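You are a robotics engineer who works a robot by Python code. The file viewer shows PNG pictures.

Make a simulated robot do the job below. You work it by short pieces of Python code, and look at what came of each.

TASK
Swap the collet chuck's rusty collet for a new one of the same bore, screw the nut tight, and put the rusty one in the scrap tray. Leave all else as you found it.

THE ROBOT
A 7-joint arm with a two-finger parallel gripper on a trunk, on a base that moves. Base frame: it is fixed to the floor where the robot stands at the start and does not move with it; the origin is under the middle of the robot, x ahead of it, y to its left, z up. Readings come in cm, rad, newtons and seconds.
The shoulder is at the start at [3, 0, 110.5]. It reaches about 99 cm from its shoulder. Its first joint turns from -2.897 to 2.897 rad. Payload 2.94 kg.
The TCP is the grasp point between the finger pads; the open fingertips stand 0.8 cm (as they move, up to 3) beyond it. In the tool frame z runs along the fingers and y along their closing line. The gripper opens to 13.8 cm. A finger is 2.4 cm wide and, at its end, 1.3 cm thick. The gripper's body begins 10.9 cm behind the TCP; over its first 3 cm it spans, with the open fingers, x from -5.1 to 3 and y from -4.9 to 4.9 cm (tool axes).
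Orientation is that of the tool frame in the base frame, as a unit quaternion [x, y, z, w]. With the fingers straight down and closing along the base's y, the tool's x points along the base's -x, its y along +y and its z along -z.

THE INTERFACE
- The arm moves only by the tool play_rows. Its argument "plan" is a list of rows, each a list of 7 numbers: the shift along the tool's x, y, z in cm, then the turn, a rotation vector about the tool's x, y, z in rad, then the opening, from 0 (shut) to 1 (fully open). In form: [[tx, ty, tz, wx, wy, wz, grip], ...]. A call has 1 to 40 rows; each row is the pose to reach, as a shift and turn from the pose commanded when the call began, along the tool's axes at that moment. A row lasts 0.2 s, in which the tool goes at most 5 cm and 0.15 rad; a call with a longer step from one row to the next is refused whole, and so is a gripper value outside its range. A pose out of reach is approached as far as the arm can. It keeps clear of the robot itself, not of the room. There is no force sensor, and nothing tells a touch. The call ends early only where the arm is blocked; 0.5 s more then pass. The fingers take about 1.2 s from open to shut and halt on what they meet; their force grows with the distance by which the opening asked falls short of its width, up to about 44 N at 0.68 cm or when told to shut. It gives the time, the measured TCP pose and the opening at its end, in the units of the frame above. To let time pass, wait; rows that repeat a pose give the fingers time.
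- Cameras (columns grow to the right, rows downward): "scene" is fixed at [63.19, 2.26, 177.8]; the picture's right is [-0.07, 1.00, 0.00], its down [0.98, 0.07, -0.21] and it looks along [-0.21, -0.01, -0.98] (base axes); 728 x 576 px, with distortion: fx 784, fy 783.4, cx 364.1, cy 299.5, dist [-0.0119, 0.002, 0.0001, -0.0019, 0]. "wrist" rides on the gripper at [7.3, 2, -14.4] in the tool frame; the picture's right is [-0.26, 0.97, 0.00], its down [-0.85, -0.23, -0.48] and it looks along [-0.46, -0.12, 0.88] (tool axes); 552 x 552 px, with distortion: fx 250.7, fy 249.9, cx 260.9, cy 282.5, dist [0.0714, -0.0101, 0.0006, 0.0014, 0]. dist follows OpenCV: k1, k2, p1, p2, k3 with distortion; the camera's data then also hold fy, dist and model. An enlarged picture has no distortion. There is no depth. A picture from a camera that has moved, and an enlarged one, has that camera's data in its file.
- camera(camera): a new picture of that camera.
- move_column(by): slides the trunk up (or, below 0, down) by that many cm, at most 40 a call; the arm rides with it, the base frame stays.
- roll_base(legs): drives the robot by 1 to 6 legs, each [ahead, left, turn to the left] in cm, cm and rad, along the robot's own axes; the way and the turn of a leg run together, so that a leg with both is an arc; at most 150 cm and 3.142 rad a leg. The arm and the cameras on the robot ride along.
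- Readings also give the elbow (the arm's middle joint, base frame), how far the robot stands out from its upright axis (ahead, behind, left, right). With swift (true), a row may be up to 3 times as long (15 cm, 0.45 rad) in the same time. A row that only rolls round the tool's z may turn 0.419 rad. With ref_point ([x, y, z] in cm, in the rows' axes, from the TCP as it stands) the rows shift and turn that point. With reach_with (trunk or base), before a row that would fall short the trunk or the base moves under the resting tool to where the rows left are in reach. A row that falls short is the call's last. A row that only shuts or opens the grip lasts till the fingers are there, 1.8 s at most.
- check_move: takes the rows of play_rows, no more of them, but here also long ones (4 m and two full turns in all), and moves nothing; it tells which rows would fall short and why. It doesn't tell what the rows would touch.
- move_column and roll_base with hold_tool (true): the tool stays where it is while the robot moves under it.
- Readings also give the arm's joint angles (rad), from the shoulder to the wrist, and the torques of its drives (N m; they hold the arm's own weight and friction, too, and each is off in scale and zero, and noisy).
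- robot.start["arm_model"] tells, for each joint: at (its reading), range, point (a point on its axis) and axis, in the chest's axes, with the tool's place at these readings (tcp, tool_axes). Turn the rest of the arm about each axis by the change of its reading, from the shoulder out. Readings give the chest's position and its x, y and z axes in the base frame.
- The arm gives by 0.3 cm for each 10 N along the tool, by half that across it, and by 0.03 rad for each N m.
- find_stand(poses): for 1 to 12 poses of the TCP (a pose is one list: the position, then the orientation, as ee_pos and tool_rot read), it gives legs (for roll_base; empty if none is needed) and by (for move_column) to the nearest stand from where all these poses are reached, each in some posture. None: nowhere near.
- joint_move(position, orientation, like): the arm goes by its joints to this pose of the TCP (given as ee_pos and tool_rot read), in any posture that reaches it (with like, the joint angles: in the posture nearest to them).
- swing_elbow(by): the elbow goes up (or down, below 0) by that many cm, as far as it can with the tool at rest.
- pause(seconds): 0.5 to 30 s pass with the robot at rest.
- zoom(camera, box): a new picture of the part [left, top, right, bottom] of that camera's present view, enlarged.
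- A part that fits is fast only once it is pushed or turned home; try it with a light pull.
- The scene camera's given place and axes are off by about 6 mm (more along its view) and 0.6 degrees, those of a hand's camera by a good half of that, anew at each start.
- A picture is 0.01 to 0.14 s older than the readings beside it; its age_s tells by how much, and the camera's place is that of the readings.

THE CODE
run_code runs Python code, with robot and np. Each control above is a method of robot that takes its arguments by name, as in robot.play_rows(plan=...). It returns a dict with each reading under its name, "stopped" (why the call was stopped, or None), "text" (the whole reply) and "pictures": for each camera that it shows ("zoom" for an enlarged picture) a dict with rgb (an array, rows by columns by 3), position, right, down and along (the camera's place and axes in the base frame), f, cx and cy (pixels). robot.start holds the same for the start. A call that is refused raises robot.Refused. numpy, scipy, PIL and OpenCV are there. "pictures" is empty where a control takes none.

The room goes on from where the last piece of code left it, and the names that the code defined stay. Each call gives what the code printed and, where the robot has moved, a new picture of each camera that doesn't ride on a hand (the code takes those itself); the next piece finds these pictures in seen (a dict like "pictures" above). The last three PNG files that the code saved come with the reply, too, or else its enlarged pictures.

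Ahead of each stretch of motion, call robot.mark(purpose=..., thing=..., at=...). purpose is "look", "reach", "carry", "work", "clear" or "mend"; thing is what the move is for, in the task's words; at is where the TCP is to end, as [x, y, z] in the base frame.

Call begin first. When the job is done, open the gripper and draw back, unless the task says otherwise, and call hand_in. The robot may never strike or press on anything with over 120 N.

Request:
begin()

```text
The code runs in /workdir/runs/start0.
time_s: 0.0
ee_pos: [37.17, 22.0, 113.69]
tool_rot: [0.0, 1.0, 0.0, -0.001]
finger_gap: 13.82
joint angles: [-0.77, 0.072, -0.213, 1.747, 0.016, 1.325, 0.553]
joint torques: [-0.25, -11.58, -0.66, -7.94, -0.01, -0.07, 0.04]
elbow: [7.69, 3.29, 146.17]
trunk travel left (down, up): [-32.5, 12.9]
robot x, y, heading: [-0.03, 0.03, -0.004]
stands out: [42.4, 28.3, 31.2, 28.3]
chest position: [-0.02, 0.1, 110.6]
chest axes: [[1.0, 0.0, 0.0], [0.0, 1.0, 0.0], [0.0, 0.0, 1.0]]
at 0 s; pictures: scene
```

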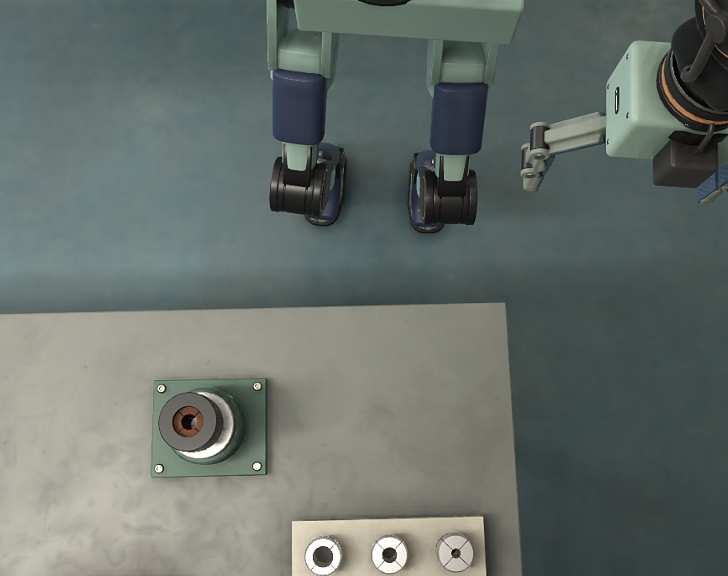

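```python
from PIL import Image
print(robot.start.keys())
print(robot.start['arm_model'])
print(robot.start['text'])
def save(p,n):
    Image.fromarray(p['rgb']).save(n)
z1=robot.zoom(camera='scene',box=[140,365,280,490]); save(z1['pictures']['zoom'],'z1.png')
z2=robot.zoom(camera='scene',box=[285,476,495,576]); save(z2['pictures']['zoom'],'z2.png')
w0=robot.camera(camera='wrist'); save(w0['pictures']['wrist'],'w0.png')
for k,v in z1['pictures']['zoom'].items():
    print(k, v if k!='rgb' else v.shape)
for k,v in w0['pictures']['wrist'].items():
    print(k, v if k!='rgb' else v.shape)
for k,v in robot.start['pictures']['scene'].items():
    print(k, v if k!='rgb' else v.shape)
```

```text
dict_keys(['stopped', 'text', 'time_s', 'ee_pos', 'tool_rot', 'finger_gap', 'joint angles', 'joint torques', 'elbow', 'trunk travel left (down, up)', 'robot x, y, heading', 'stands out', 'chest position', 'chest axes', 'pictures', 'arm_model'])
{'at': [-0.76934, 0.07086, -0.21276, 1.74725, 0.01571, 1.32523, 0.55327], 'range': [[-2.86234, 2.86234], [-1.46608, 2.05949], [-2.56563, 2.56563], [0.03491, 2.56563], [-2.86234, 2.86234], [-2.00713, 2.00713], [-3.00197, 3.00197]], 'point': [[3.0, 0.0, -14.0], [3.0, 0.0, 0.0], [3.55, 0.53, 10.77], [7.73, 3.57, 35.67], [17.65, 9.76, 36.27], [37.29, 21.9, 30.48], [37.29, 21.9, 23.48]], 'axis': [[0.0, 0.0, -1.0], [-0.6956, 0.7184, 0.0], [0.0508, 0.0492, 0.9975], [-0.5287, 0.8487, -0.0149], [0.8253, 0.5098, -0.2431], [-0.5255, 0.8508, 0.0002], [-0.0002, 0.0002, -1.0]], 'slides': [False, False, False, False, False, False, False], 'tcp': [37.29, 21.9, 3.28], 'tool_axes': [[-1.0, 0.0, 0.0002], [0.0, 1.0, 0.0002], [-0.0002, 0.0002, -1.0]]}
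time_s: 0.0
ee_pos: [37.17, 22.0, 113.69]
tool_rot: [0.0, 1.0, 0.0, -0.001]
finger_gap: 13.82
joint angles: [-0.77, 0.072, -0.213, 1.747, 0.016, 1.325, 0.553]
joint torques: [-0.25, -11.58, -0.66, -7.94, -0.01, -0.07, 0.04]
elbow: [7.69, 3.29, 146.17]
trunk travel left (down, up): [-32.5, 12.9]
robot x, y, heading: [-0.03, 0.03, -0.004]
stands out: [42.4, 28.3, 31.2, 28.3]
chest position: [-0.02, 0.1, 110.6]
chest axes: [[1.0, 0.0, 0.0], [0.0, 1.0, 0.0], [0.0, 0.0, 1.0]]
position [ 63.19   2.26 177.8 ]
right [-0.0716  0.9974  0.    ]
down [ 0.9754  0.07   -0.2089]
along [-0.2084 -0.015  -0.9779]
f 3599.3
cx 1070.9
cy -301.0
age_s 0.113
rgb (575, 728, 3)
position [ 30.18  23.82 128.22]
right [2.609e-01 9.654e-01 3.000e-04]
down [ 0.8496 -0.2297  0.4748]
along [ 0.4584 -0.1235 -0.8801]
f 250.7
cx 260.9
cy 282.5
fy 249.9
dist [ 0.0714 -0.0101  0.0006  0.0014  0.    ]
model radial
age_s 0.035
rgb (552, 552, 3)
position [ 63.19   2.26 177.8 ]
right [-0.0716  0.9974  0.    ]
down [ 0.9754  0.07   -0.2089]
along [-0.2084 -0.015  -0.9779]
f 784.0
cx 364.1
cy 299.5
fy 783.4
dist [-0.0119  0.002   0.0001 -0.0019  0.    ]
model radial
age_s 0.113
rgb (576, 728, 3)
at 0 s; pictures: z1.png, z2.png, w0.png
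```

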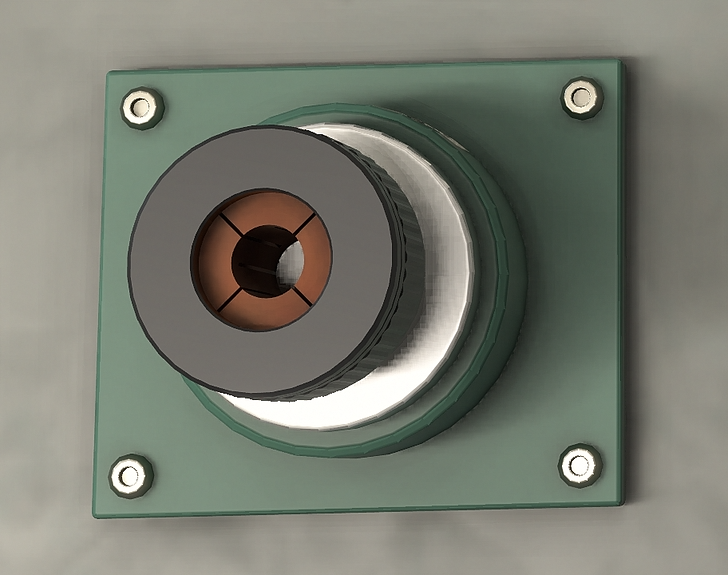

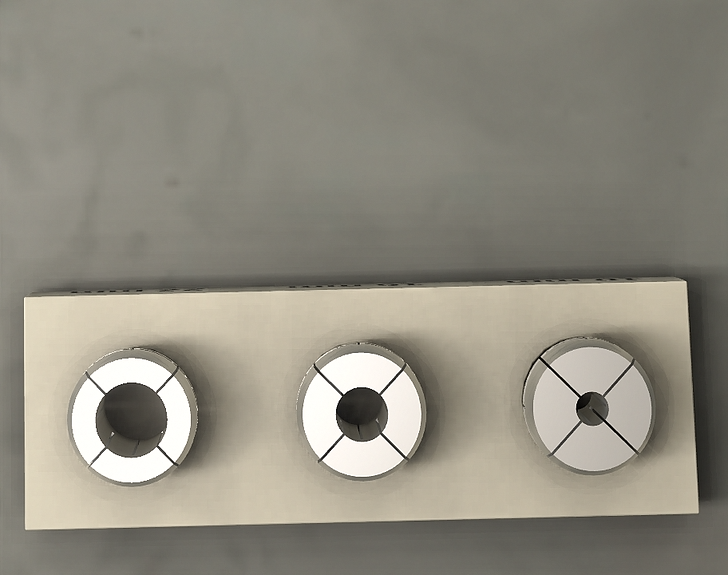

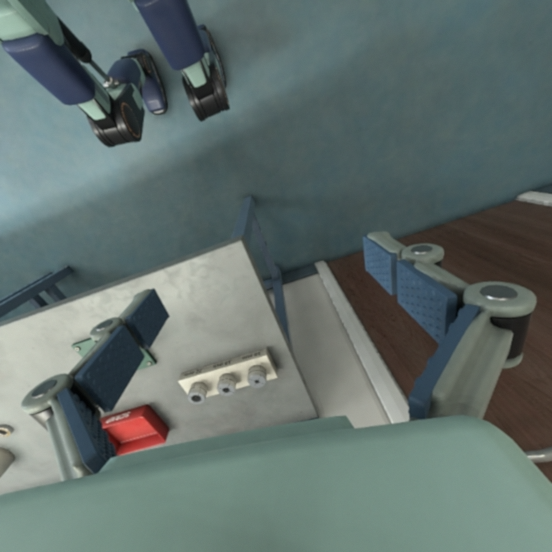

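```python
a=robot.zoom(camera='wrist',box=[170,325,285,425]); save(a['pictures']['zoom'],'a.png')
b=robot.zoom(camera='wrist',box=[0,280,200,500]); save(b['pictures']['zoom'],'b.png')
c=robot.zoom(camera='scene',box=[0,280,400,576]); save(c['pictures']['zoom'],'c.png')
```

```text
at 0 s; pictures: a.png, b.png, c.png
```

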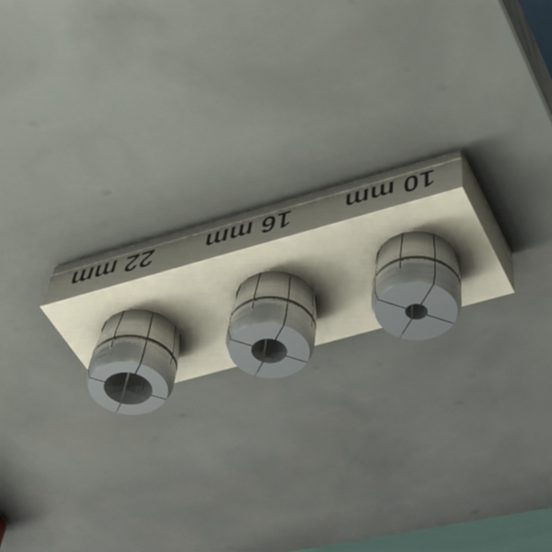

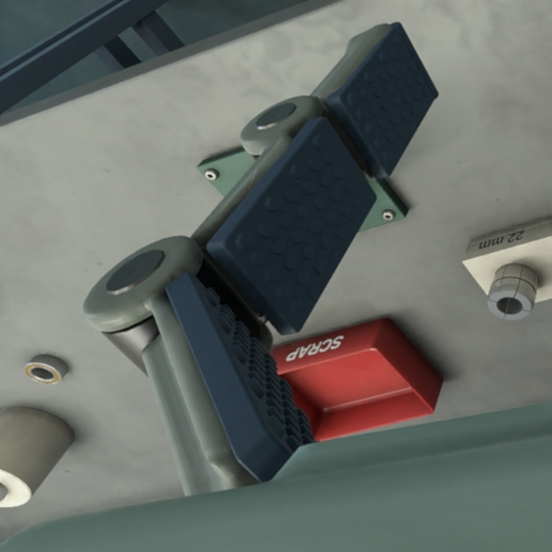

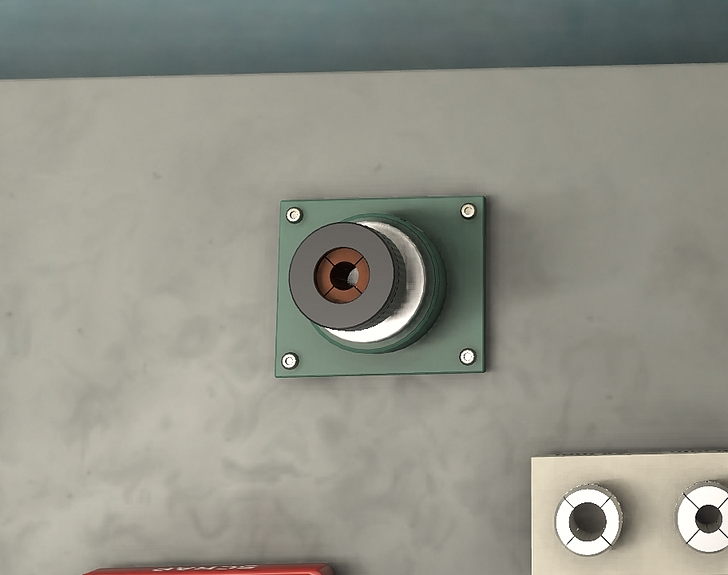

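```python
import cv2
from scipy.spatial.transform import Rotation as Rot
np.set_printoptions(precision=3,suppress=True)
def ray(p,u,v):
    if 'dist' in p and p['dist'] is not None:
        K=np.array([[p['f'],0,p['cx']],[0,p.get('fy',p['f']),p['cy']],[0,0,1.]])
        x,y=cv2.undistortPoints(np.array([[[u,v]]],float),K,np.array(p['dist'],float))[0,0]
    else:
        x=(u-p['cx'])/p['f']; y=(v-p['cy'])/p.get('fy',p['f'])
    d=np.array(p['right'])*x+np.array(p['down'])*y+np.array(p['along'])
    return np.array(p['position'],float), d/np.linalg.norm(d)
def proj(p,X):
    X=np.atleast_2d(X)-np.array(p['position'])
    c=np.stack([X@np.array(p['right']),X@np.array(p['down']),X@np.array(p['along'])],1)
    K=np.array([[p['f'],0,p['cx']],[0,p.get('fy',p['f']),p['cy']],[0,0,1.]])
    D=np.array(p['dist'],float) if p.get('dist') is not None else np.zeros(5)
    return cv2.projectPoints(c,np.zeros(3),np.zeros(3),K,D)[0][:,0]
def tri(*obs):
    A=np.zeros((3,3));B=np.zeros(3);rs=[]
    for p,u,v in obs:
        o,d=ray(p,u,v);M=np.eye(3)-np.outer(d,d);A+=M;B+=M@o;rs.append((o,M))
    X=np.linalg.solve(A,B)
    return X,[round(float(np.linalg.norm(M@(X-o))),2) for o,M in rs]
def atz(p,u,v,z):
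    o,d=ray(p,u,v);return o+d*(z-o[2])/d[2]
Z1=z1['pictures']['zoom'];Z2=z2['pictures']['zoom'];A=a['pictures']['zoom'];B=b['pictures']['zoom'];C=c['pictures']['zoom']
S0=robot.start['pictures']['scene'];W0=w0['pictures']['wrist']
print('22',tri((Z2,131,419),(A,128,388)))
print('16',tri((Z2,362,414),(A,268,351)))
print('10',tri((Z2,592,409),(A,416,311)))
print('rack nl',tri((Z2,24,297),(A,40,306)))
print('rack nr',tri((Z2,686,281),(A,463,187)))
print('rack fr',tri((Z2,698,513),(A,514,292)))
print('table',tri((S0,505,302),(W0,242,240)))
print('bolt nl',tri((Z1,141,106),(B,211,174)))
print('bolt fr',tri((Z1,578,466),(B,388,214)))
print('tray',tri((C,328,566),(B,376,347)))
```

```text
22 (array([72.512, -1.582, 92.254]), [0.25, 0.25])
16 (array([71.857,  5.295, 92.264]), [0.31, 0.31])
10 (array([71.244, 12.194, 92.159]), [0.32, 0.32])
rack nl (array([69.409, -5.332, 89.48 ]), [0.24, 0.24])
rack nr (array([67.458, 15.3  , 89.41 ]), [0.31, 0.31])
rack fr (array([74.364, 15.935, 89.373]), [0.32, 0.32])
table (array([42.874, 17.309, 87.225]), [0.23, 0.23])
bolt nl (array([ 55.976, -21.472,  88.387]), [0.14, 0.14])
bolt fr (array([63.842, -9.902, 88.229]), [0.25, 0.25])
tray (array([ 76.248, -16.356,  90.813]), [0.18, 0.18])
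at 0 s; pictures: none, as the robot has not moved
```

```python
bolts=[atz(Z1,u,v,88.3) for u,v in [(141,106),(581,96),(578,466),(129,476)]]
print(np.array(bolts),np.mean(bolts,0))
for z in [96,98,99,100,101,102,103,104]:
    c_=atz(Z1,260.5,259.5,z)
    print(z,c_, 'nutD',np.linalg.norm(atz(Z1,128,262,z)-atz(Z1,393,257,z)),'hole',np.linalg.norm(atz(Z1,190,261,z)-atz(Z1,332,258,z)),'bore',np.linalg.norm(atz(Z1,231,262,z-.4)-atz(Z1,304,261,z-.4)))
for (u0,u1,v) in [(96,168,419),(336,388,414),(576,609,409),(66,196,419),(298,426,414),(526,654,409),(303,419,414)]:
    print(np.linalg.norm(atz(Z2,u0,v,92.2)-atz(Z2,u1,v,92.2)))
z3=robot.zoom(camera='scene',box=[150,380,250,470]); save(z3['pictures']['zoom'],'z3.png')
z4=robot.zoom(camera='wrist',box=[70,300,170,400]); save(z4['pictures']['zoom'],'z4.png')
z5=robot.zoom(camera='wrist',box=[340,200,552,440]); save(z5['pictures']['zoom'],'z5.png')
```

```text
[[ 56.076 -21.401  88.3  ]
 [ 55.047 -10.53   88.3  ]
 [ 64.001  -9.704  88.3  ]
 [ 65.019 -20.565  88.3  ]] [ 60.036 -15.55   88.3  ]
96 [ 59.921 -16.252  96.   ] nutD 5.955995617677699 hole 3.1913222628491678 bore 1.6488117259302295
98 [ 60.001 -15.799  98.   ] nutD 5.8103722529423 hole 3.113294823659701 bore 1.6086946523066263
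99 [ 60.041 -15.573  99.   ] nutD 5.737560570574598 hole 3.074281104064973 bore 1.5886361154948199
100 [ 60.08  -15.347 100.   ] nutD 5.664748888206903 hole 3.0352673844702336 bore 1.5685775786830238
101 [ 60.12 -15.12 101.  ] nutD 5.5919372058392085 hole 2.996253664875505 bore 1.5485190418712158
102 [ 60.16  -14.894 102.   ] nutD 5.519125523471506 hole 2.957239945280767 bore 1.5284605050594124
103 [ 60.2   -14.668 103.   ] nutD 5.4463138411038114 hole 2.9182262256860367 bore 1.5084019682476133
104 [ 60.24  -14.442 104.   ] nutD 5.373502158736115 hole 2.8792125060913034 bore 1.4883434314358082
2.1716623998095685
1.5690003177366978
0.9960784835860989
3.921057110767277
3.862154628274947
3.863577148455177
3.5000776318741713
at 0 s; pictures: z3.png, z4.png, z5.png
```

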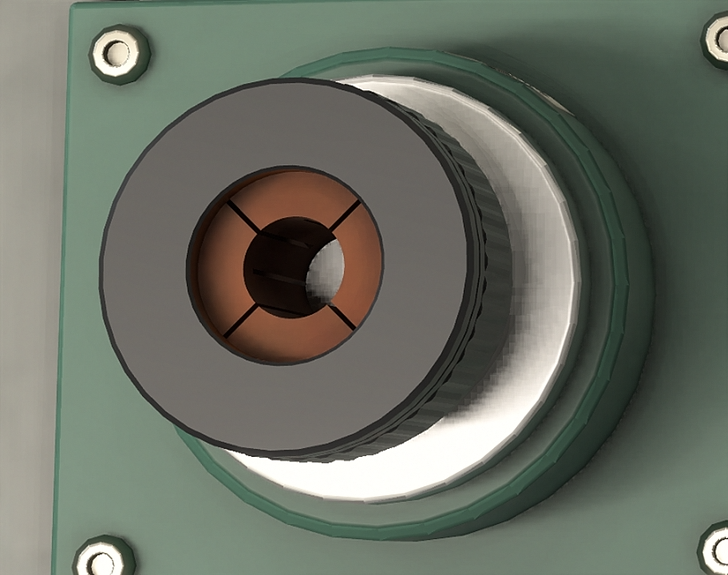

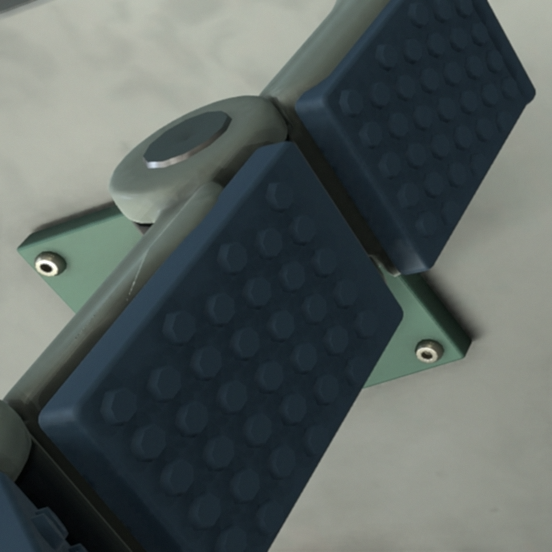

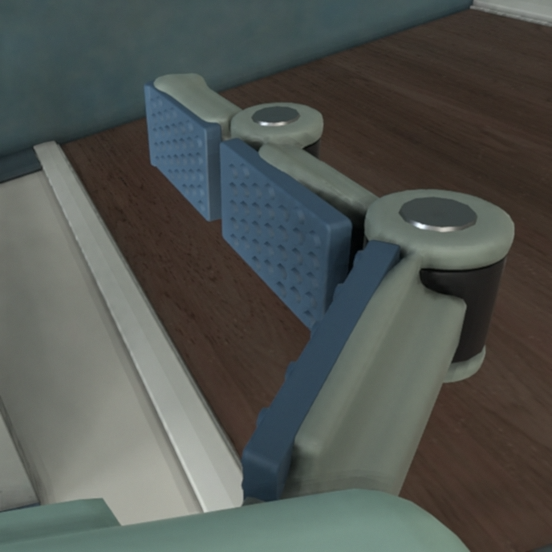

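```python
print('tray',atz(B,376,347,90.8),atz(B,434,412,90.8),atz(B,280,370,90.8),atz(C,95,570,90.8),atz(C,328,565,90.8))
print('edge',atz(S0,0,314,87.2),atz(S0,505,302,87.2),atz(S0,522,575,87.2),atz(W0,317,416,87.2))
print('feet',atz(S0,320,226,2),atz(S0,428,233,2))
print('other',atz(B,42,371,88.5),atz(B,30,440,88))
print('knee',tri((S0,300,205),(W0,118,135)),tri((S0,450,215),(W0,208,110)))
dn=[0,1,0,0]
poses=[[60,-15.5,98]+dn,[60,-15.5,110]+dn,[71.9,5.3,93]+dn,[71.9,5.3,104]+dn,[81,-22,93]+dn,[81,-22,102]+dn]
print(robot.find_stand(poses=poses))
print(robot.find_stand(poses=poses[:4]))
t=robot.zoom(camera='wrist',box=[90,385,180,475]); save(t['pictures']['zoom'],'t.png')
```

```text
tray [ 76.169 -16.521  90.8  ] [ 86.676 -15.767  90.8  ] [ 76.896 -26.64   90.8  ] [ 77.543 -29.656  90.8  ] [ 76.303 -16.226  90.8  ]
edge [ 48.692 -41.743  87.2  ] [42.991 17.511 87.2  ] [73.617 20.474 87.2  ] [92.394 21.701 87.2  ]
feet [  8.91  -11.984   2.   ] [ 8.796 13.322  2.   ]
other [ 73.814 -52.334  88.5  ] [ 84.239 -63.034  88.   ]
knee (array([ 18.977, -12.343,  47.958]), [0.61, 0.61]) (array([20.071, 13.41 , 51.101]), [0.59, 0.59])
{'stopped': None, 'text': 'legs: [[22.5, -15.0, 0.0]]\nby: 10.0', 'legs': [[22.5, -15.0, 0.0]], 'by': 10.0, 'pictures': {}}
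{'stopped': None, 'text': 'legs: [[15.0, 0.0, 0.0]]\nby: 0.0', 'legs': [[15.0, 0.0, 0.0]], 'by': 0.0, 'pictures': {}}
at 0 s; pictures: scene, t.png
```

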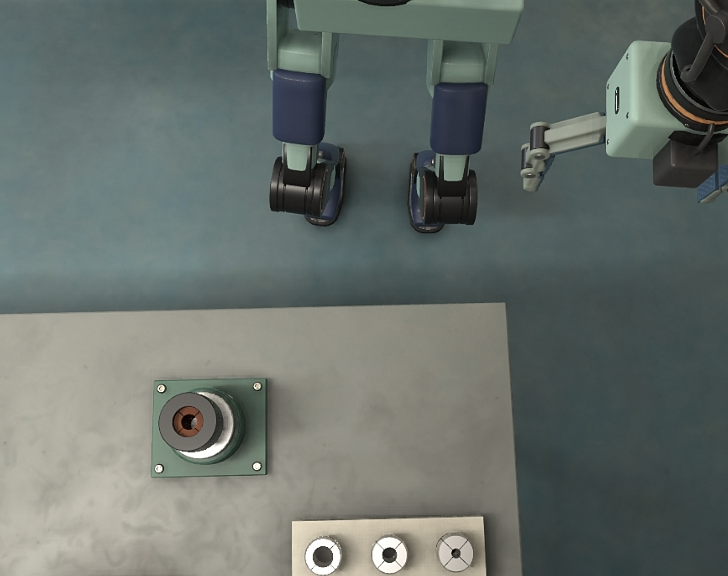

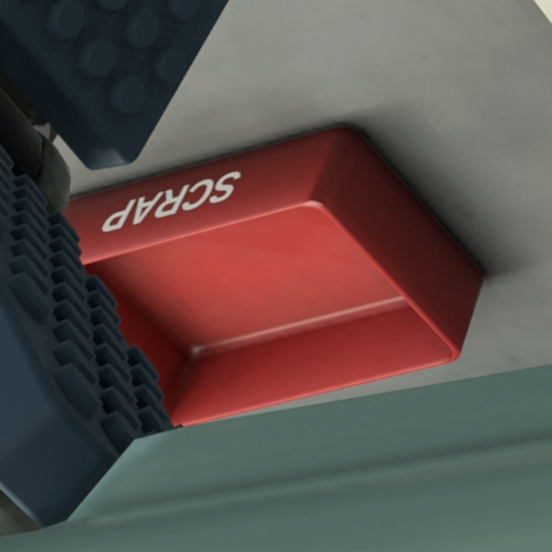

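```python
def show(r):
    print({k:r.get(k) for k in ['stopped','time_s','ee_pos','tool_rot','finger_gap','joint angles','joint torques']})
robot.mark(purpose='reach',thing='nut of the collet chuck',at=[51.2,12,113.7])
r=robot.roll_base(legs=[[14,-10,0]])
print(r['text'])
w1=robot.camera(camera='wrist'); W1=w1['pictures']['wrist']; save(W1,'w1.png')
```

```text
time_s: 1.8
ee_pos: [51.08, 11.8, 113.72]
tool_rot: [0.001, 1.0, 0.0, -0.001]
finger_gap: 13.82
joint angles: [-0.77, 0.072, -0.213, 1.747, 0.016, 1.325, 0.553]
joint torques: [-0.19, -11.96, -0.9, -8.12, 0.05, -0.06, 0.02]
elbow: [21.47, -6.72, 146.25]
trunk travel left (down, up): [-32.5, 12.9]
robot x, y, heading: [13.63, -9.73, -0.003]
stands out: [42.4, 28.3, 31.2, 28.3]
chest position: [13.77, -10.09, 110.57]
chest axes: [[1.0, -0.0011, -0.0002], [0.0011, 1.0, 0.0002], [0.0002, -0.0002, 1.0]]
at 2 s; pictures: scene, w1.png
```

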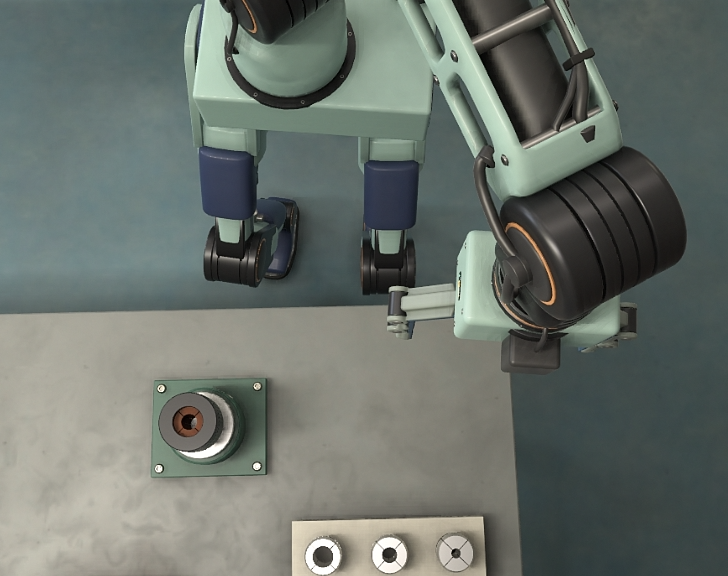

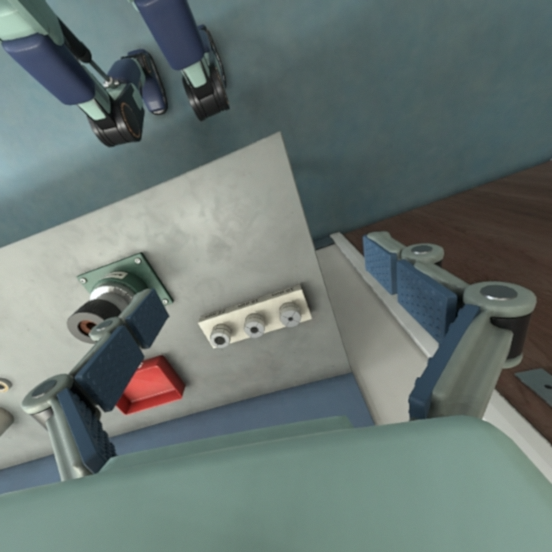

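```python
d=robot.zoom(camera='wrist',box=[60,245,160,345]); D=d['pictures']['zoom']; save(D,'d.png')
e=robot.zoom(camera='wrist',box=[195,255,315,375]); E=e['pictures']['zoom']; save(E,'e.png')
f_=robot.zoom(camera='scene',box=[370,260,490,355]); F=f_['pictures']['zoom']; save(F,'f.png')
```

```text
at 2 s; pictures: d.png, e.png, f.png
```

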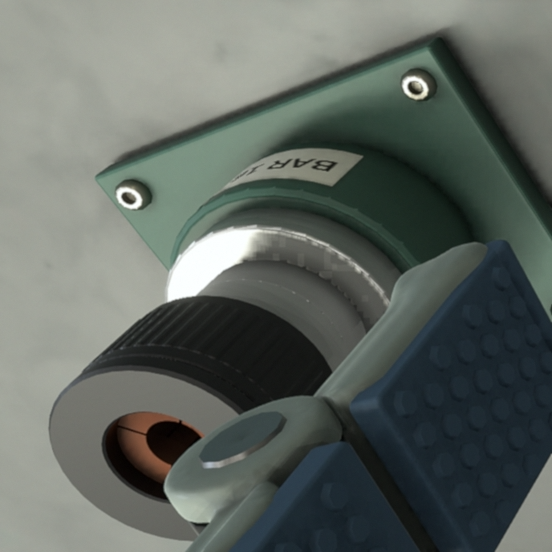

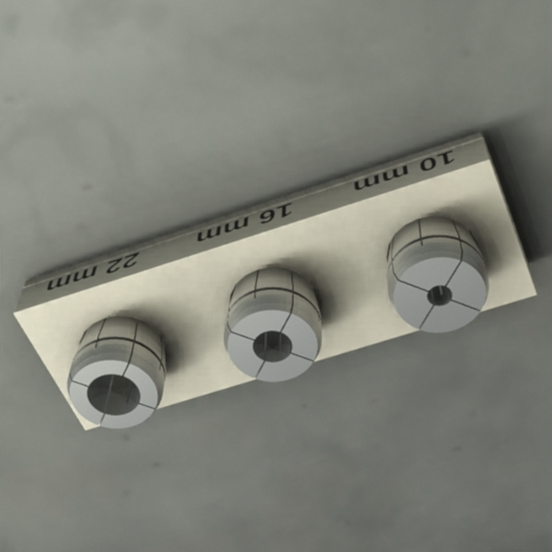

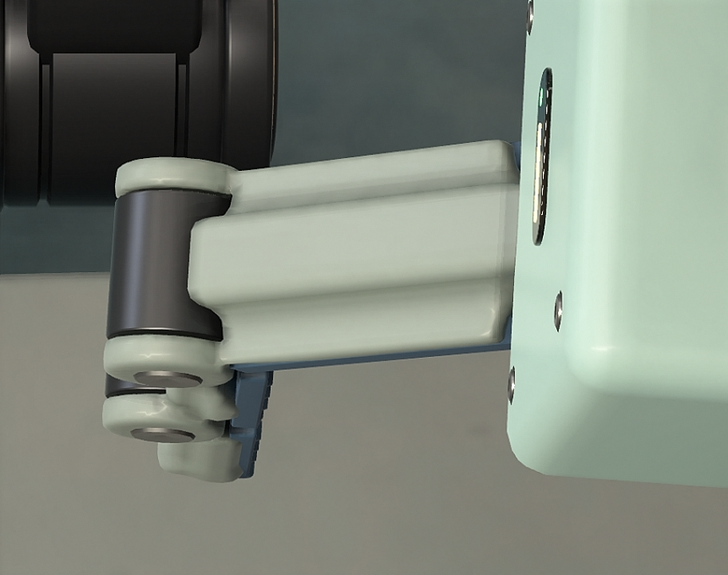

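```python
def toolframe(r):
    return np.array(r['ee_pos'],float),Rot.from_quat(r['tool_rot']).as_matrix()
CAMP=np.array([7.3,2,-14.4])
def ray_tool(p,r,u,v):
    t,R=toolframe(r);o,d=ray(p,u,v);return R.T@(o-t),R.T@d
def at_tool(p,r,u,v,ax,val):
    o,d=ray_tool(p,r,u,v);return o+d*(val-o[ax])/d[ax]
Z5=z5['pictures']['zoom']
for uv in [(145,84),(150,165),(205,125),(208,219),(222,141),(223,235),(330,222),(312,330)]:
    print(uv,at_tool(Z5,robot.start,*uv,1,6.91))
Z4=z4['pictures']['zoom']
for uv in [(535,95),(430,270),(300,105),(290,145),(402,315),(45,415)]:
    print(uv,at_tool(Z4,robot.start,*uv,1,-6.91))
print('bolt nl',tri((Z1,141,106),(B,211,174),(D,131,195)),tri((B,211,174),(D,131,195)))
print('bolt nr',tri((Z1,581,96),(D,418,85)))
print('16',tri((Z2,362,414),(A,268,351),(E,272,346)),tri((A,268,351),(E,272,346)))
from PIL import ImageDraw
def circ(c,rad,z,n=90):
    a=np.linspace(0,2*np.pi,n);return np.stack([c[0]+rad*np.cos(a),c[1]+rad*np.sin(a),np.full(n,z)],1)
def overlay(p,curves,name,s=1):
    im=Image.fromarray(p['rgb']);im=im.resize((im.width*s,im.height*s),Image.LANCZOS);dr=ImageDraw.Draw(im)
    cols=['red','lime','cyan','yellow','magenta','orange','white']
    for i,c in enumerate(curves):
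        uv=(proj(p,c)+.5)*s-.5
        for q in uv: dr.ellipse([q[0]-1,q[1]-1,q[0]+1,q[1]+1],fill=cols[i%7])
    im.save(name)
def fitcirc(obs,x0):
    from scipy.optimize import least_squares
    def res(x):
        return [np.linalg.norm(atz(p,u,v,x[2])[:2]-x[:2])-x[3] for p,u,v in obs]
    s=least_squares(res,x0);return s.x,np.round(s.fun,2)
obs=[(Z1,128,262),(Z1,393,257),(Z1,262,126),(Z1,258,394),(D,49,425),(D,125,369),(D,200,383),(D,100,511),(D,165,538),(D,70,385)]
print(fitcirc(obs,[60,-15.5,99,2.85]))
overlay(D,[circ((60,-15.55),2.87,z) for z in (99,98,97,96,95)],'o.png',2)
```

```text
(145, 84) [0.221 6.91  1.515]
(150, 165) [-2.472  6.91   1.661]
(205, 125) [ 0.539  6.91  -2.308]
(208, 219) [-1.982  6.91  -2.307]
(222, 141) [ 0.501  6.91  -3.111]
(223, 235) [-1.944  6.91  -3.078]
(330, 222) [ 0.699  6.91  -6.691]
(312, 330) [-1.783  6.91  -6.453]
(535, 95) [-1.298 -6.91  -0.396]
(430, 270) [-1.157 -6.91  -3.6  ]
(300, 105) [ 1.225 -6.91  -3.887]
(290, 145) [ 1.053 -6.91  -4.27 ]
(402, 315) [-1.116 -6.91  -4.27 ]
(45, 415) [ 1.323 -6.91  -7.598]
bolt nl (array([ 55.956, -21.487,  88.466]), [0.18, 0.11, 0.11]) (array([ 56.055, -21.906,  88.13 ]), [0.01, 0.01])
bolt nr (array([ 54.955, -10.569,  88.772]), [0.17, 0.17])
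16 (array([71.814,  5.146, 92.238]), [0.46, 0.16, 0.31]) (array([71.93 ,  4.853, 91.998]), [0.07, 0.07])
(array([ 59.901, -15.628,  99.156,   2.922]), array([-0.13,  0.02, -0.19,  0.09,  0.14,  0.02, -0.03,  0.07, -0.11,
        0.13]))
at 2 s; pictures: o.png
```

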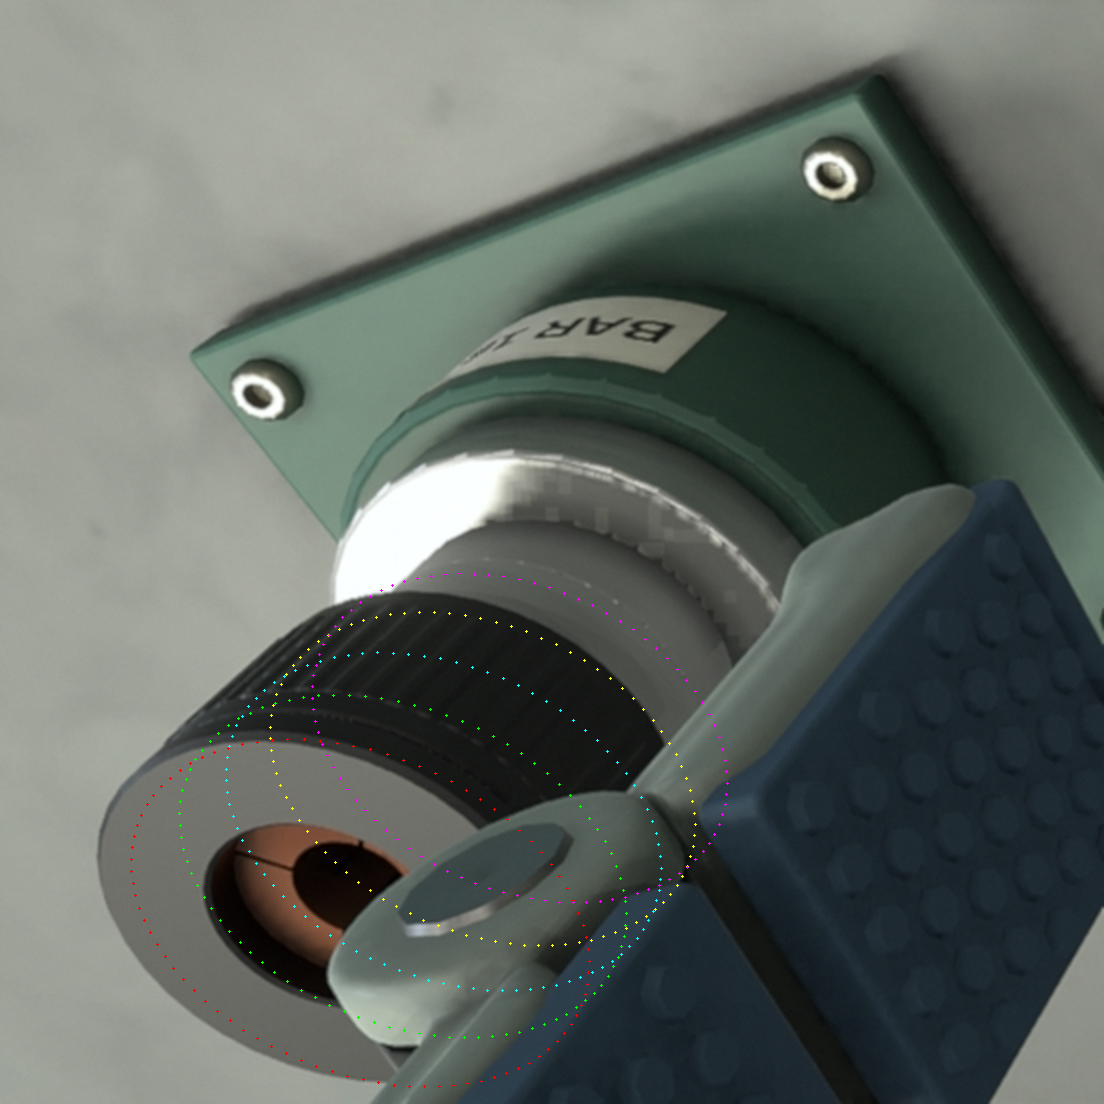

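```python
R0=np.diag([-1.,1,-1])
def Ryaw(psi): return Rot.from_rotvec([0,0,psi]).as_matrix()@R0
def yaw_of(R): M=R@R0; return np.arctan2(M[1,0]-M[0,1],M[0,0]+M[1,1])
CMD={'p':np.array([51.09,11.83,113.73]),'psi':0.001,'g':1.0}
LOG=[]
def rows_for(poses):
    Rc=Ryaw(CMD['psi'])
    return [[*map(float,Rc.T@(np.array(p)-CMD['p'])),0.,0.,float(-(psi-CMD['psi'])),float(g)] for p,psi,g in poses]
def play(poses,check=False,quiet=False):
    rows=rows_for(poses)
    if check:
        return robot.check_move(plan=rows)
    r=robot.play_rows(plan=rows)
    p,psi,g=poses[-1]; CMD.update(p=np.array(p,float),psi=psi,g=g)
    t,R=toolframe(r); dpsi=(yaw_of(R)-psi+np.pi)%(2*np.pi)-np.pi
    LOG.append((dict(CMD),{k:v for k,v in r.items() if k!='pictures'}))
    if not quiet:
        print('t',r['time_s'],'stopped',r['stopped'],'pos',t,'err',t-CMD['p'],'dpsi %.3f'%dpsi,'tilt',R[:2,2],'gap',r['finger_gap'])
        print('   q',r['joint angles'],'tau',r['joint torques'])
    return r
def prof(n,ramp=3):
    v=np.array([min(1,(i+1)/(ramp+1),(n-i)/(ramp+1)) for i in range(n)]);return np.cumsum(v)/v.sum()
def line(p,psi,g,n,ramp=3,start=None):
    p0,s0,g0=(CMD['p'],CMD['psi'],CMD['g']) if start is None else start
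    p0=np.array(p0,float)
    return [(p0+(np.array(p)-p0)*s,s0+(psi-s0)*s,g0+(g-g0)*s) for s in prof(n,ramp)]
def wpic(name=None):
    w=robot.camera(camera='wrist');P=w['pictures']['wrist']
    if name: save(P,name)
    return P
def wzoom(box,name=None):
    P=robot.zoom(camera='wrist',box=[int(x) for x in box])['pictures']['zoom']
    if name: save(P,name)
    return P
def szoom(box,name=None):
    P=robot.zoom(camera='scene',box=[int(x) for x in box])['pictures']['zoom']
    if name: save(P,name)
    return P
path=line([60.0,-15.7,104.5],-2.9,0.6,23)
print(play(path,check=True)['text'])
robot.mark(purpose='reach',thing='nut of the collet chuck',at=[60,-15.7,104.5])
r2=play(path)
W2=wpic('w2.png')
```

```text
every row is in reach
t 6.8 stopped None pos [ 59.81 -15.69 104.5 ] err [-0.19  0.01  0.  ] dpsi -0.001 tilt [ 0.004 -0.002] gap 8.31
   q [-0.464, 0.26, -0.691, 1.847, 0.185, 1.096, 2.604] tau [-0.27, -12.43, -2.35, -7.7, -0.11, -0.15, 0.02]
at 7 s; pictures: scene, w2.png
```

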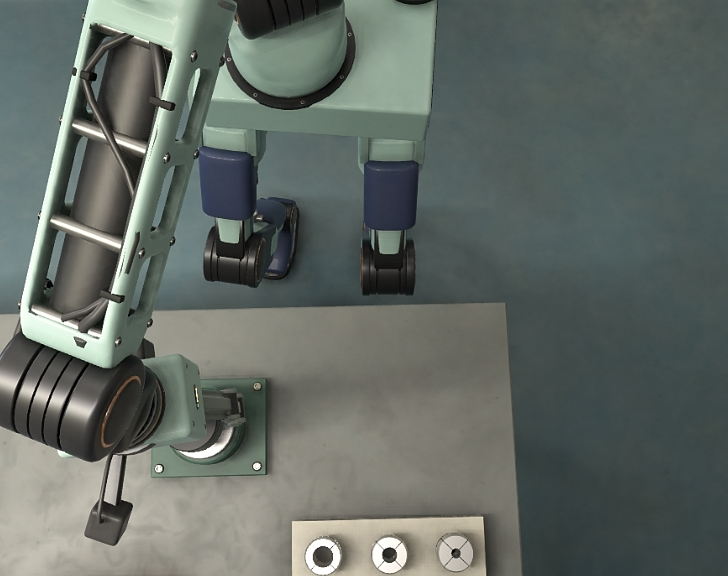

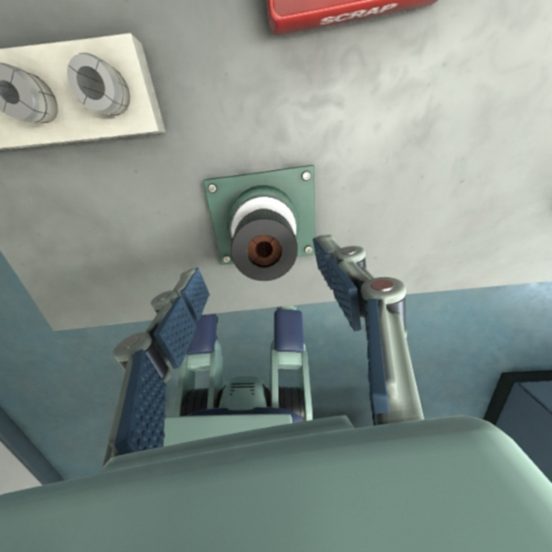

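```python
G=wzoom([195,158,325,288],'g.png')
H=wzoom([145,255,245,355],'h.png')
I=wzoom([295,225,395,325],'i.png')
```

```text
at 7 s; pictures: g.png, h.png, i.png
```

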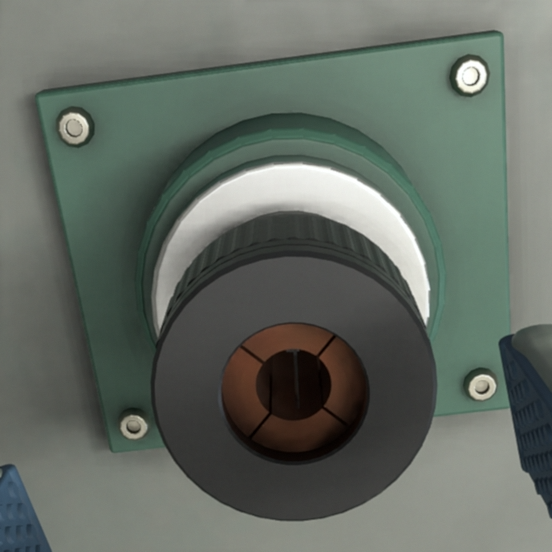

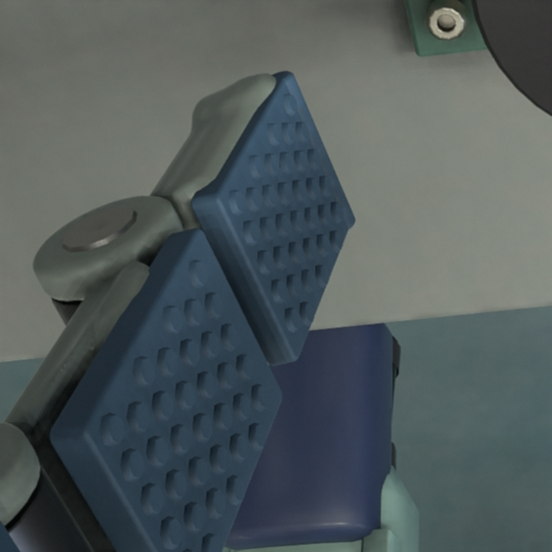

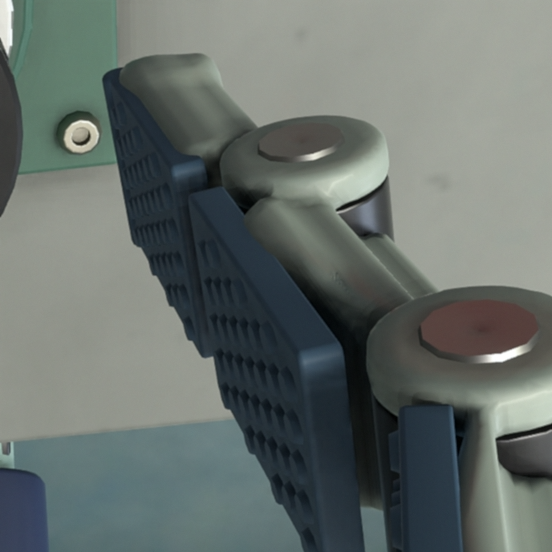

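```python
from scipy.optimize import least_squares
from scipy.ndimage import map_coordinates, gaussian_filter
J=wzoom([0,20,175,160],'j.png')
def edgepts(p,c,ax,angs,w=8,sig=1.0,ch=None):
    # refine points of an approximate ellipse (centre c, half axes ax) to the strongest radial edge
    im=gaussian_filter(p['rgb'].astype(float),(sig,sig,0));out=[]
    for a in np.radians(angs):
        q=np.array([c[0]+ax[0]*np.cos(a),c[1]+ax[1]*np.sin(a)]);n=np.array([np.cos(a),np.sin(a)])
        s=np.arange(-w,w+.01,.25);P=q+s[:,None]*n
        v=np.stack([map_coordinates(im[...,k],[P[:,1],P[:,0]],order=1) for k in range(3)],1)
        g=np.linalg.norm(np.gradient(v,axis=0),axis=1);out.append(P[np.argmax(g)])
    return np.array(out)
eG=edgepts(G,(294,387),(142,133),np.arange(-10,200,15),w=6)
eGh=edgepts(G,(295,393),(74,71),np.arange(0,360,20),w=4)
eZ=edgepts(Z1,(260,260),(133,134),np.arange(110,260,12),w=5)
eZh=edgepts(Z1,(261,259.5),(71,71),np.arange(0,360,20),w=4)
im=Image.fromarray(G['rgb']).resize((1104,1104));dr=ImageDraw.Draw(im)
for q in np.vstack([eG,eGh]): dr.ellipse([q[0]*2-1,q[1]*2-1,q[0]*2+3,q[1]*2+3],fill='lime')
im.save('o.png')
for z in (98.6,98.8,99,99.2,99.4):
    for nm,p,e_ in (('G',G,eG),('Gh',G,eGh),('Z',Z1,eZ),('Zh',Z1,eZh)):
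        P=np.array([atz(p,u,v,z)[:2] for u,v in e_])
        s=least_squares(lambda x:np.linalg.norm(P-x[:2],axis=1)-x[2],[60,-15.6,2],loss='soft_l1',f_scale=.02)
        print(z,nm,s.x,np.std(s.fun).round(3),end=' | ')
    print()
for uv in [(291,72),(355,222),(216,200),(297,360)]: print('L',uv,at_tool(H,r2,*uv,1,-4.155))
for uv in [(104,74),(133,243),(172,167),(202,357)]: print('R',uv,at_tool(I,r2,*uv,1,4.155))
```

```text
98.6 G [ 59.592 -16.073   2.872] 0.02 | 98.6 Gh [ 59.606 -16.058   1.542] 0.022 | 98.6 Z [ 60.022 -15.63    2.942] 0.023 | 98.6 Zh [ 60.023 -15.655   1.556] 0.003 | 
98.8 G [ 59.67  -16.072   2.844] 0.02 | 98.8 Gh [ 59.684 -16.057   1.527] 0.022 | 98.8 Z [ 60.03  -15.585   2.934] 0.023 | 98.8 Zh [ 60.031 -15.609   1.552] 0.003 | 
99 G [ 59.748 -16.071   2.816] 0.02 | 99 Gh [ 59.761 -16.056   1.512] 0.022 | 99 Z [ 60.038 -15.54    2.927] 0.023 | 99 Zh [ 60.039 -15.564   1.548] 0.003 | 
99.2 G [ 59.825 -16.07    2.787] 0.02 | 99.2 Gh [ 59.839 -16.055   1.497] 0.022 | 99.2 Z [ 60.046 -15.495   2.92 ] 0.023 | 99.2 Zh [ 60.047 -15.519   1.544] 0.003 | 
99.4 G [ 59.903 -16.069   2.759] 0.019 | 99.4 Gh [ 59.916 -16.055   1.482] 0.021 | 99.4 Z [ 60.054 -15.45    2.912] 0.023 | 99.4 Zh [ 60.055 -15.474   1.54 ] 0.003 | 
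L (291, 72) [ 1.314 -4.155  1.706]
L (355, 222) [-1.021 -4.155  1.7  ]
L (216, 200) [ 1.423 -4.155 -1.733]
L (297, 360) [-0.839 -4.155 -1.636]
R (104, 74) [1.018 4.155 2.629]
R (133, 243) [-1.529  4.155  2.765]
R (172, 167) [ 1.477  4.155 -1.593]
R (202, 357) [-0.809  4.155 -1.569]
at 7 s; pictures: j.png, o.png
```

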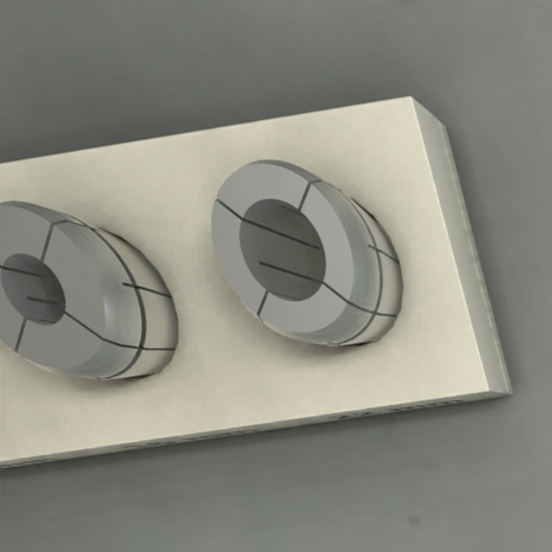

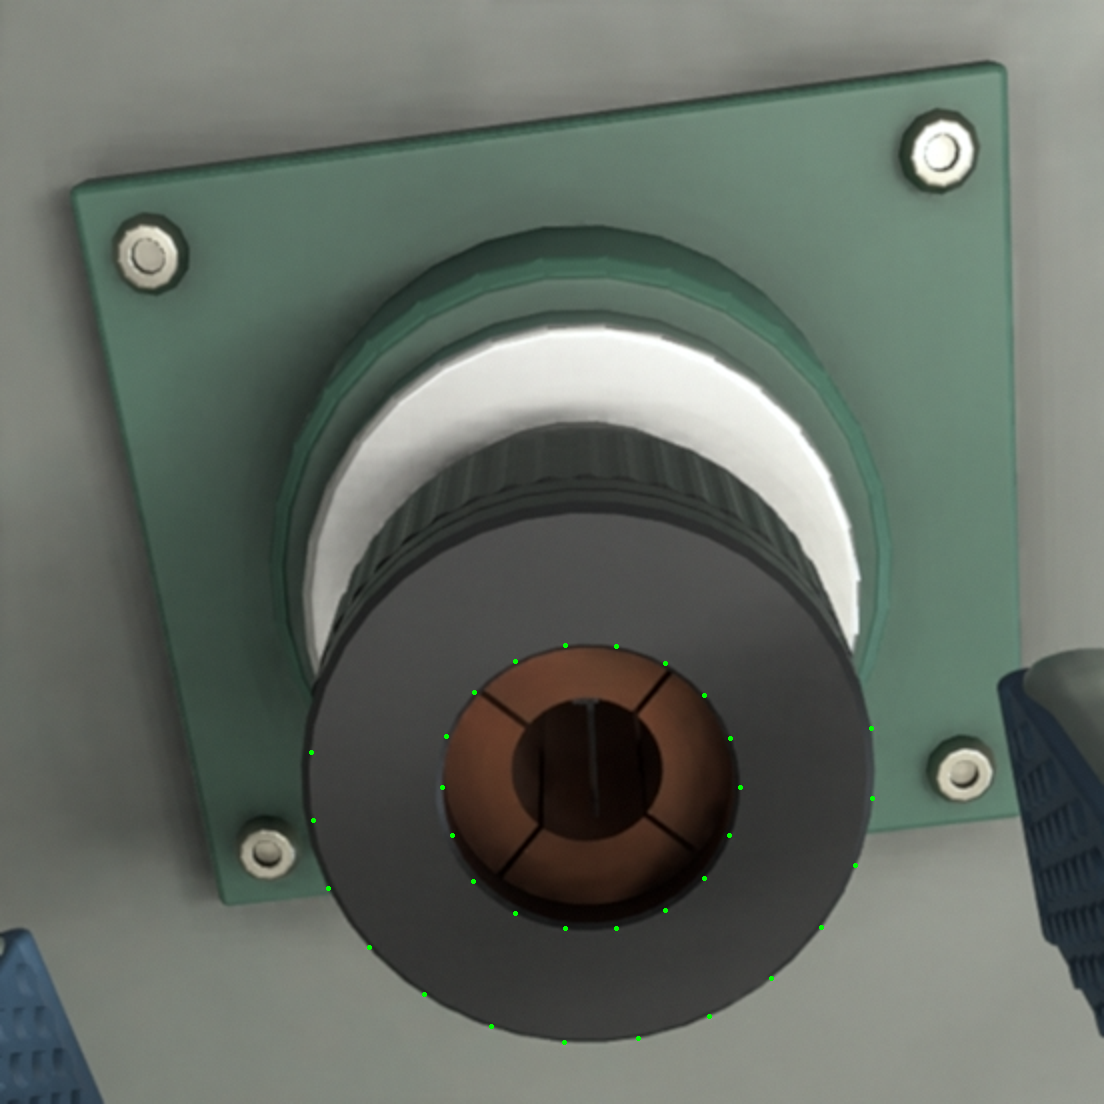

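```python
K=wzoom([100,310,180,390],'k.png')
VIEWS={'p0':robot.start,'p1':r,'p2':r2}
def adj(p,view,xw,xs,xv):
    q=dict(p);Rc=np.stack([p['right'],p['down'],p['along']],1);o=np.array(p['position'],float)
    if view=='s':
        Rc=Rot.from_rotvec(xs[3:]).as_matrix()@Rc;o=o+xs[:3]
    else:
        t,R=toolframe(VIEWS[view])
        ot=R.T@(o-t)+xw[:3];Rt=Rot.from_rotvec(xw[3:]).as_matrix()@R.T@Rc
        R2=Rot.from_rotvec(xv[3:]).as_matrix()@R
        o=t+xv[:3]+R2@ot;Rc=R2@Rt
    q.update(position=o,right=Rc[:,0],down=Rc[:,1],along=Rc[:,2]);return q
OBS=[('nl',Z1,'s',141,106),('nl',B,'p0',211,174),('nl',Z4,'p0',48,265),('nl',D,'p1',131,195),('nl',G,'p2',482,385),('nl',I,'p2',79,133),
('nr',Z1,'s',581,96),('nr',D,'p1',418,85),('nr',G,'p2',133,426),('nr',H,'p2',446,22),
('fr',Z1,'s',578,466),('fr',Z4,'p0',428,352),('fr',G,'p2',74,127),('fl',Z1,'s',129,476),('fl',G,'p2',470,76),
('c22',Z2,'s',131,419),('c22',A,'p0',128,388),('c22',E,'p1',113,394),('c22',J,'p2',282,249),
('c16',Z2,'s',362,414),('c16',A,'p0',268,351),('c16',E,'p1',272,346),('c16',J,'p2',32,289),
('c10',Z2,'s',592,409),('c10',A,'p0',416,311),('c10',E,'p1',439,295),
('rnl',Z2,'s',24,297),('rnl',A,'p0',40,306),('rnl',E,'p1',14,313),('rnl',J,'p2',488,392),
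('rfl',Z2,'s',25,529),('rfl',E,'p1',85,430),('rfl',J,'p2',412,97),
('rnr',Z2,'s',686,281),('rnr',A,'p0',463,187),('rnr',E,'p1',492,161),
('rfr',Z2,'s',698,513),('rfr',A,'p0',514,292),('rfr',E,'p1',536,294),
('tab',S0,'s',505.5,302.3),('tab',W0,'p0',242,240),('tab',W1,'p1',280,131.5),('tab',W2,'p2',52,330)]
CIRC=[('hole',Z1,'s',eZh),('hole',G,'p2',eGh)]
# finger features: (name, side y, side x or None)
FOB=[('d0',-1,Z4,'p0',187,138),('d0',1,Z5,'p0',275,116),('m0',-1,B,'p0',135,270),('m0',1,Z5,'p0',438,213),
     ('d2',-1,H,'p2',99,229),('d2',1,I,'p2',300,141),('m2',1,I,'p2',478,329),('m2',-1,W2,'p2',127,343)]
PAD=[(-1,1,'t',H,291,72),(-1,-1,'t',H,355,222),(-1,1,'b',H,216,200),(-1,-1,'b',H,297,360),(1,1,'t',I,104,74),(1,-1,'t',I,133,243),(1,1,'b',I,172,167),(1,-1,'b',I,202,357)]
def BA(verbose=True,usef=True):
    names=sorted({o[0] for o in OBS});vs=list(VIEWS)
    X0=[tri(*[(p,u,v) for n_,p,vw,u,v in OBS if n_==n])[0] for n in names]
    x0=np.concatenate([np.zeros(12+6*len(vs)),np.ravel(X0),[60,-15.8,99,1.53],[1.3,8,-3.7,8,-7.5,5.2,-2,5.2,-6],[1.15,4.15,2,-1.6]])
    def unpack(x):
        xw=x[:6];xs=x[6:12];k=12+6*len(vs);xv={v:x[12+6*i:18+6*i] for i,v in enumerate(vs)};xv['s']=None
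        P={n:x[k+3*i:k+3*i+3] for i,n in enumerate(names)};k+=3*len(names)
        return xw,xs,xv,P,x[k:k+4],x[k+4:k+13],x[k+13:]
    def res(x):
        xw,xs,xv,P,ci,fg,pd=unpack(x)
        out=[xw[:3]/.25,xw[3:]/.005,xs[:3]/.5,xs[3:]/.008]
        for v in vs: out+=[xv[v][:3]/.06,xv[v][3:]/.0015]
        for n,p,vw,u,v in OBS: out.append((proj(adj(p,vw,xw,xs,xv[vw]),P[n])[0]-[u,v])/(1.2 if p['f']>800 else .8))
        for n,p,vw,e_ in CIRC:
            q=adj(p,vw,xw,xs,xv[vw]);out.append([(np.linalg.norm(atz(q,u,v,ci[2])[:2]-ci[:2])-ci[3])/.04 for u,v in e_])
        bz=np.array([P[n] for n in('nl','nr','fr','fl')]);out.append((bz[:,2]-bz[:,2].mean())/.02);out.append((bz.mean(0)[:2]-ci[:2])/.02)
        cz=np.array([P[n][2] for n in('c22','c16','c10')]);out.append((cz-cz.mean())/.02)
        cz=np.array([P[n][2] for n in('rnl','rnr','rfl','rfr')]);out.append((cz-cz.mean())/.02)
        wgt=1 if usef else 1e-3
        for n,sy,p,vw,u,v in FOB:
            i={'d0':1,'m0':3,'d2':5,'m2':7}[n];t,R=toolframe(VIEWS[vw])
            out.append(wgt*(proj(adj(p,vw,xw,xs,np.zeros(6)),t+R@[fg[0],sy*fg[i],fg[i+1]])[0]-[u,v])/2.5)
        t,R=toolframe(r2)
        for sy,sx,k,p,u,v in PAD:
            out.append(wgt*(proj(adj(p,'p2',xw,xs,np.zeros(6)),t+R@[sx*pd[0],sy*pd[1],pd[2] if k=='t' else pd[3]])[0]-[u,v])/4)
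        out.append([(pd[1]-4.155)/.05])
        return np.concatenate([np.ravel(o) for o in out])
    s=least_squares(res,x0,loss='soft_l1',f_scale=2,x_scale='jac')
    o=unpack(s.x)
    if verbose:
        print('rms',np.sqrt(np.mean(s.fun**2)),'max',np.abs(s.fun).max());print('xw',o[0],'xs',o[1]);print({k:v for k,v in o[2].items()})
        print(o[3]);print('hole',o[4],'caps',o[5],'pad',o[6])
    return o
o=BA(); o_=BA(usef=False)
```

```text
rms 0.6438125316092302 max 3.426139964112872
xw [-0.067  0.094 -0.11  -0.003  0.007  0.003] xs [-0.277 -0.663 -0.49   0.001 -0.    -0.001]
{'p0': array([ 0.001, -0.022,  0.012,  0.   , -0.   , -0.001]), 'p1': array([-0.028,  0.016,  0.014, -0.   ,  0.   ,  0.   ]), 'p2': array([ 0.031,  0.013, -0.02 , -0.001, -0.   , -0.   ]), 's': None}
{'c10': array([71.096, 11.851, 91.734]), 'c16': array([71.734,  4.932, 91.743]), 'c22': array([72.393, -1.99 , 91.736]), 'fl': array([ 64.707, -21.191,  87.728]), 'fr': array([ 63.7 , -10.31,  87.73]), 'nl': array([ 55.799, -22.028,  87.724]), 'nr': array([ 54.75 , -11.128,  87.729]), 'rfl': array([76.131, -5.13 , 88.926]), 'rfr': array([74.215, 15.605, 88.926]), 'rnl': array([69.244, -5.744, 88.929]), 'rnr': array([67.352, 14.999, 88.932]), 'tab': array([42.768, 17.069, 86.495])}
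hole [ 59.737 -16.163  98.569   1.543] caps [ 1.534  7.409 -4.567  7.474 -8.128  5.444 -1.85   5.58  -5.768] pad [ 1.187  4.293  2.233 -1.1  ]
rms 0.39701595836570847 max 1.4340817212060875
xw [ 0.127  0.117 -0.08  -0.004  0.005  0.002] xs [-0.192 -0.547 -0.336 -0.     0.    -0.   ]
{'p0': array([-0.006, -0.012,  0.001,  0.   ,  0.   , -0.001]), 'p1': array([ 0.004,  0.019,  0.018, -0.   ,  0.   ,  0.001]), 'p2': array([ 0.005,  0.001, -0.014, -0.   , -0.   , -0.   ]), 's': None}
{'c10': array([71.162, 11.933, 91.625]), 'c16': array([71.812,  4.987, 91.633]), 'c22': array([72.485, -1.954, 91.628]), 'fl': array([ 64.801, -21.228,  87.595]), 'fr': array([ 63.773, -10.31 ,  87.598]), 'nl': array([ 55.858, -22.083,  87.589]), 'nr': array([ 54.787, -11.143,  87.597]), 'rfl': array([76.234, -5.099, 88.816]), 'rfr': array([74.285, 15.704, 88.816]), 'rnl': array([69.328, -5.723, 88.818]), 'rnr': array([67.396, 15.085, 88.82 ]), 'tab': array([42.722, 17.125, 86.378])}
hole [ 59.806 -16.188  98.431   1.552] caps [ 1.555  7.596 -4.3    7.681 -7.931  5.555 -1.537  5.706 -5.52 ] pad [ 1.213  4.155  2.386 -0.964]
at 7 s; pictures: k.png
```

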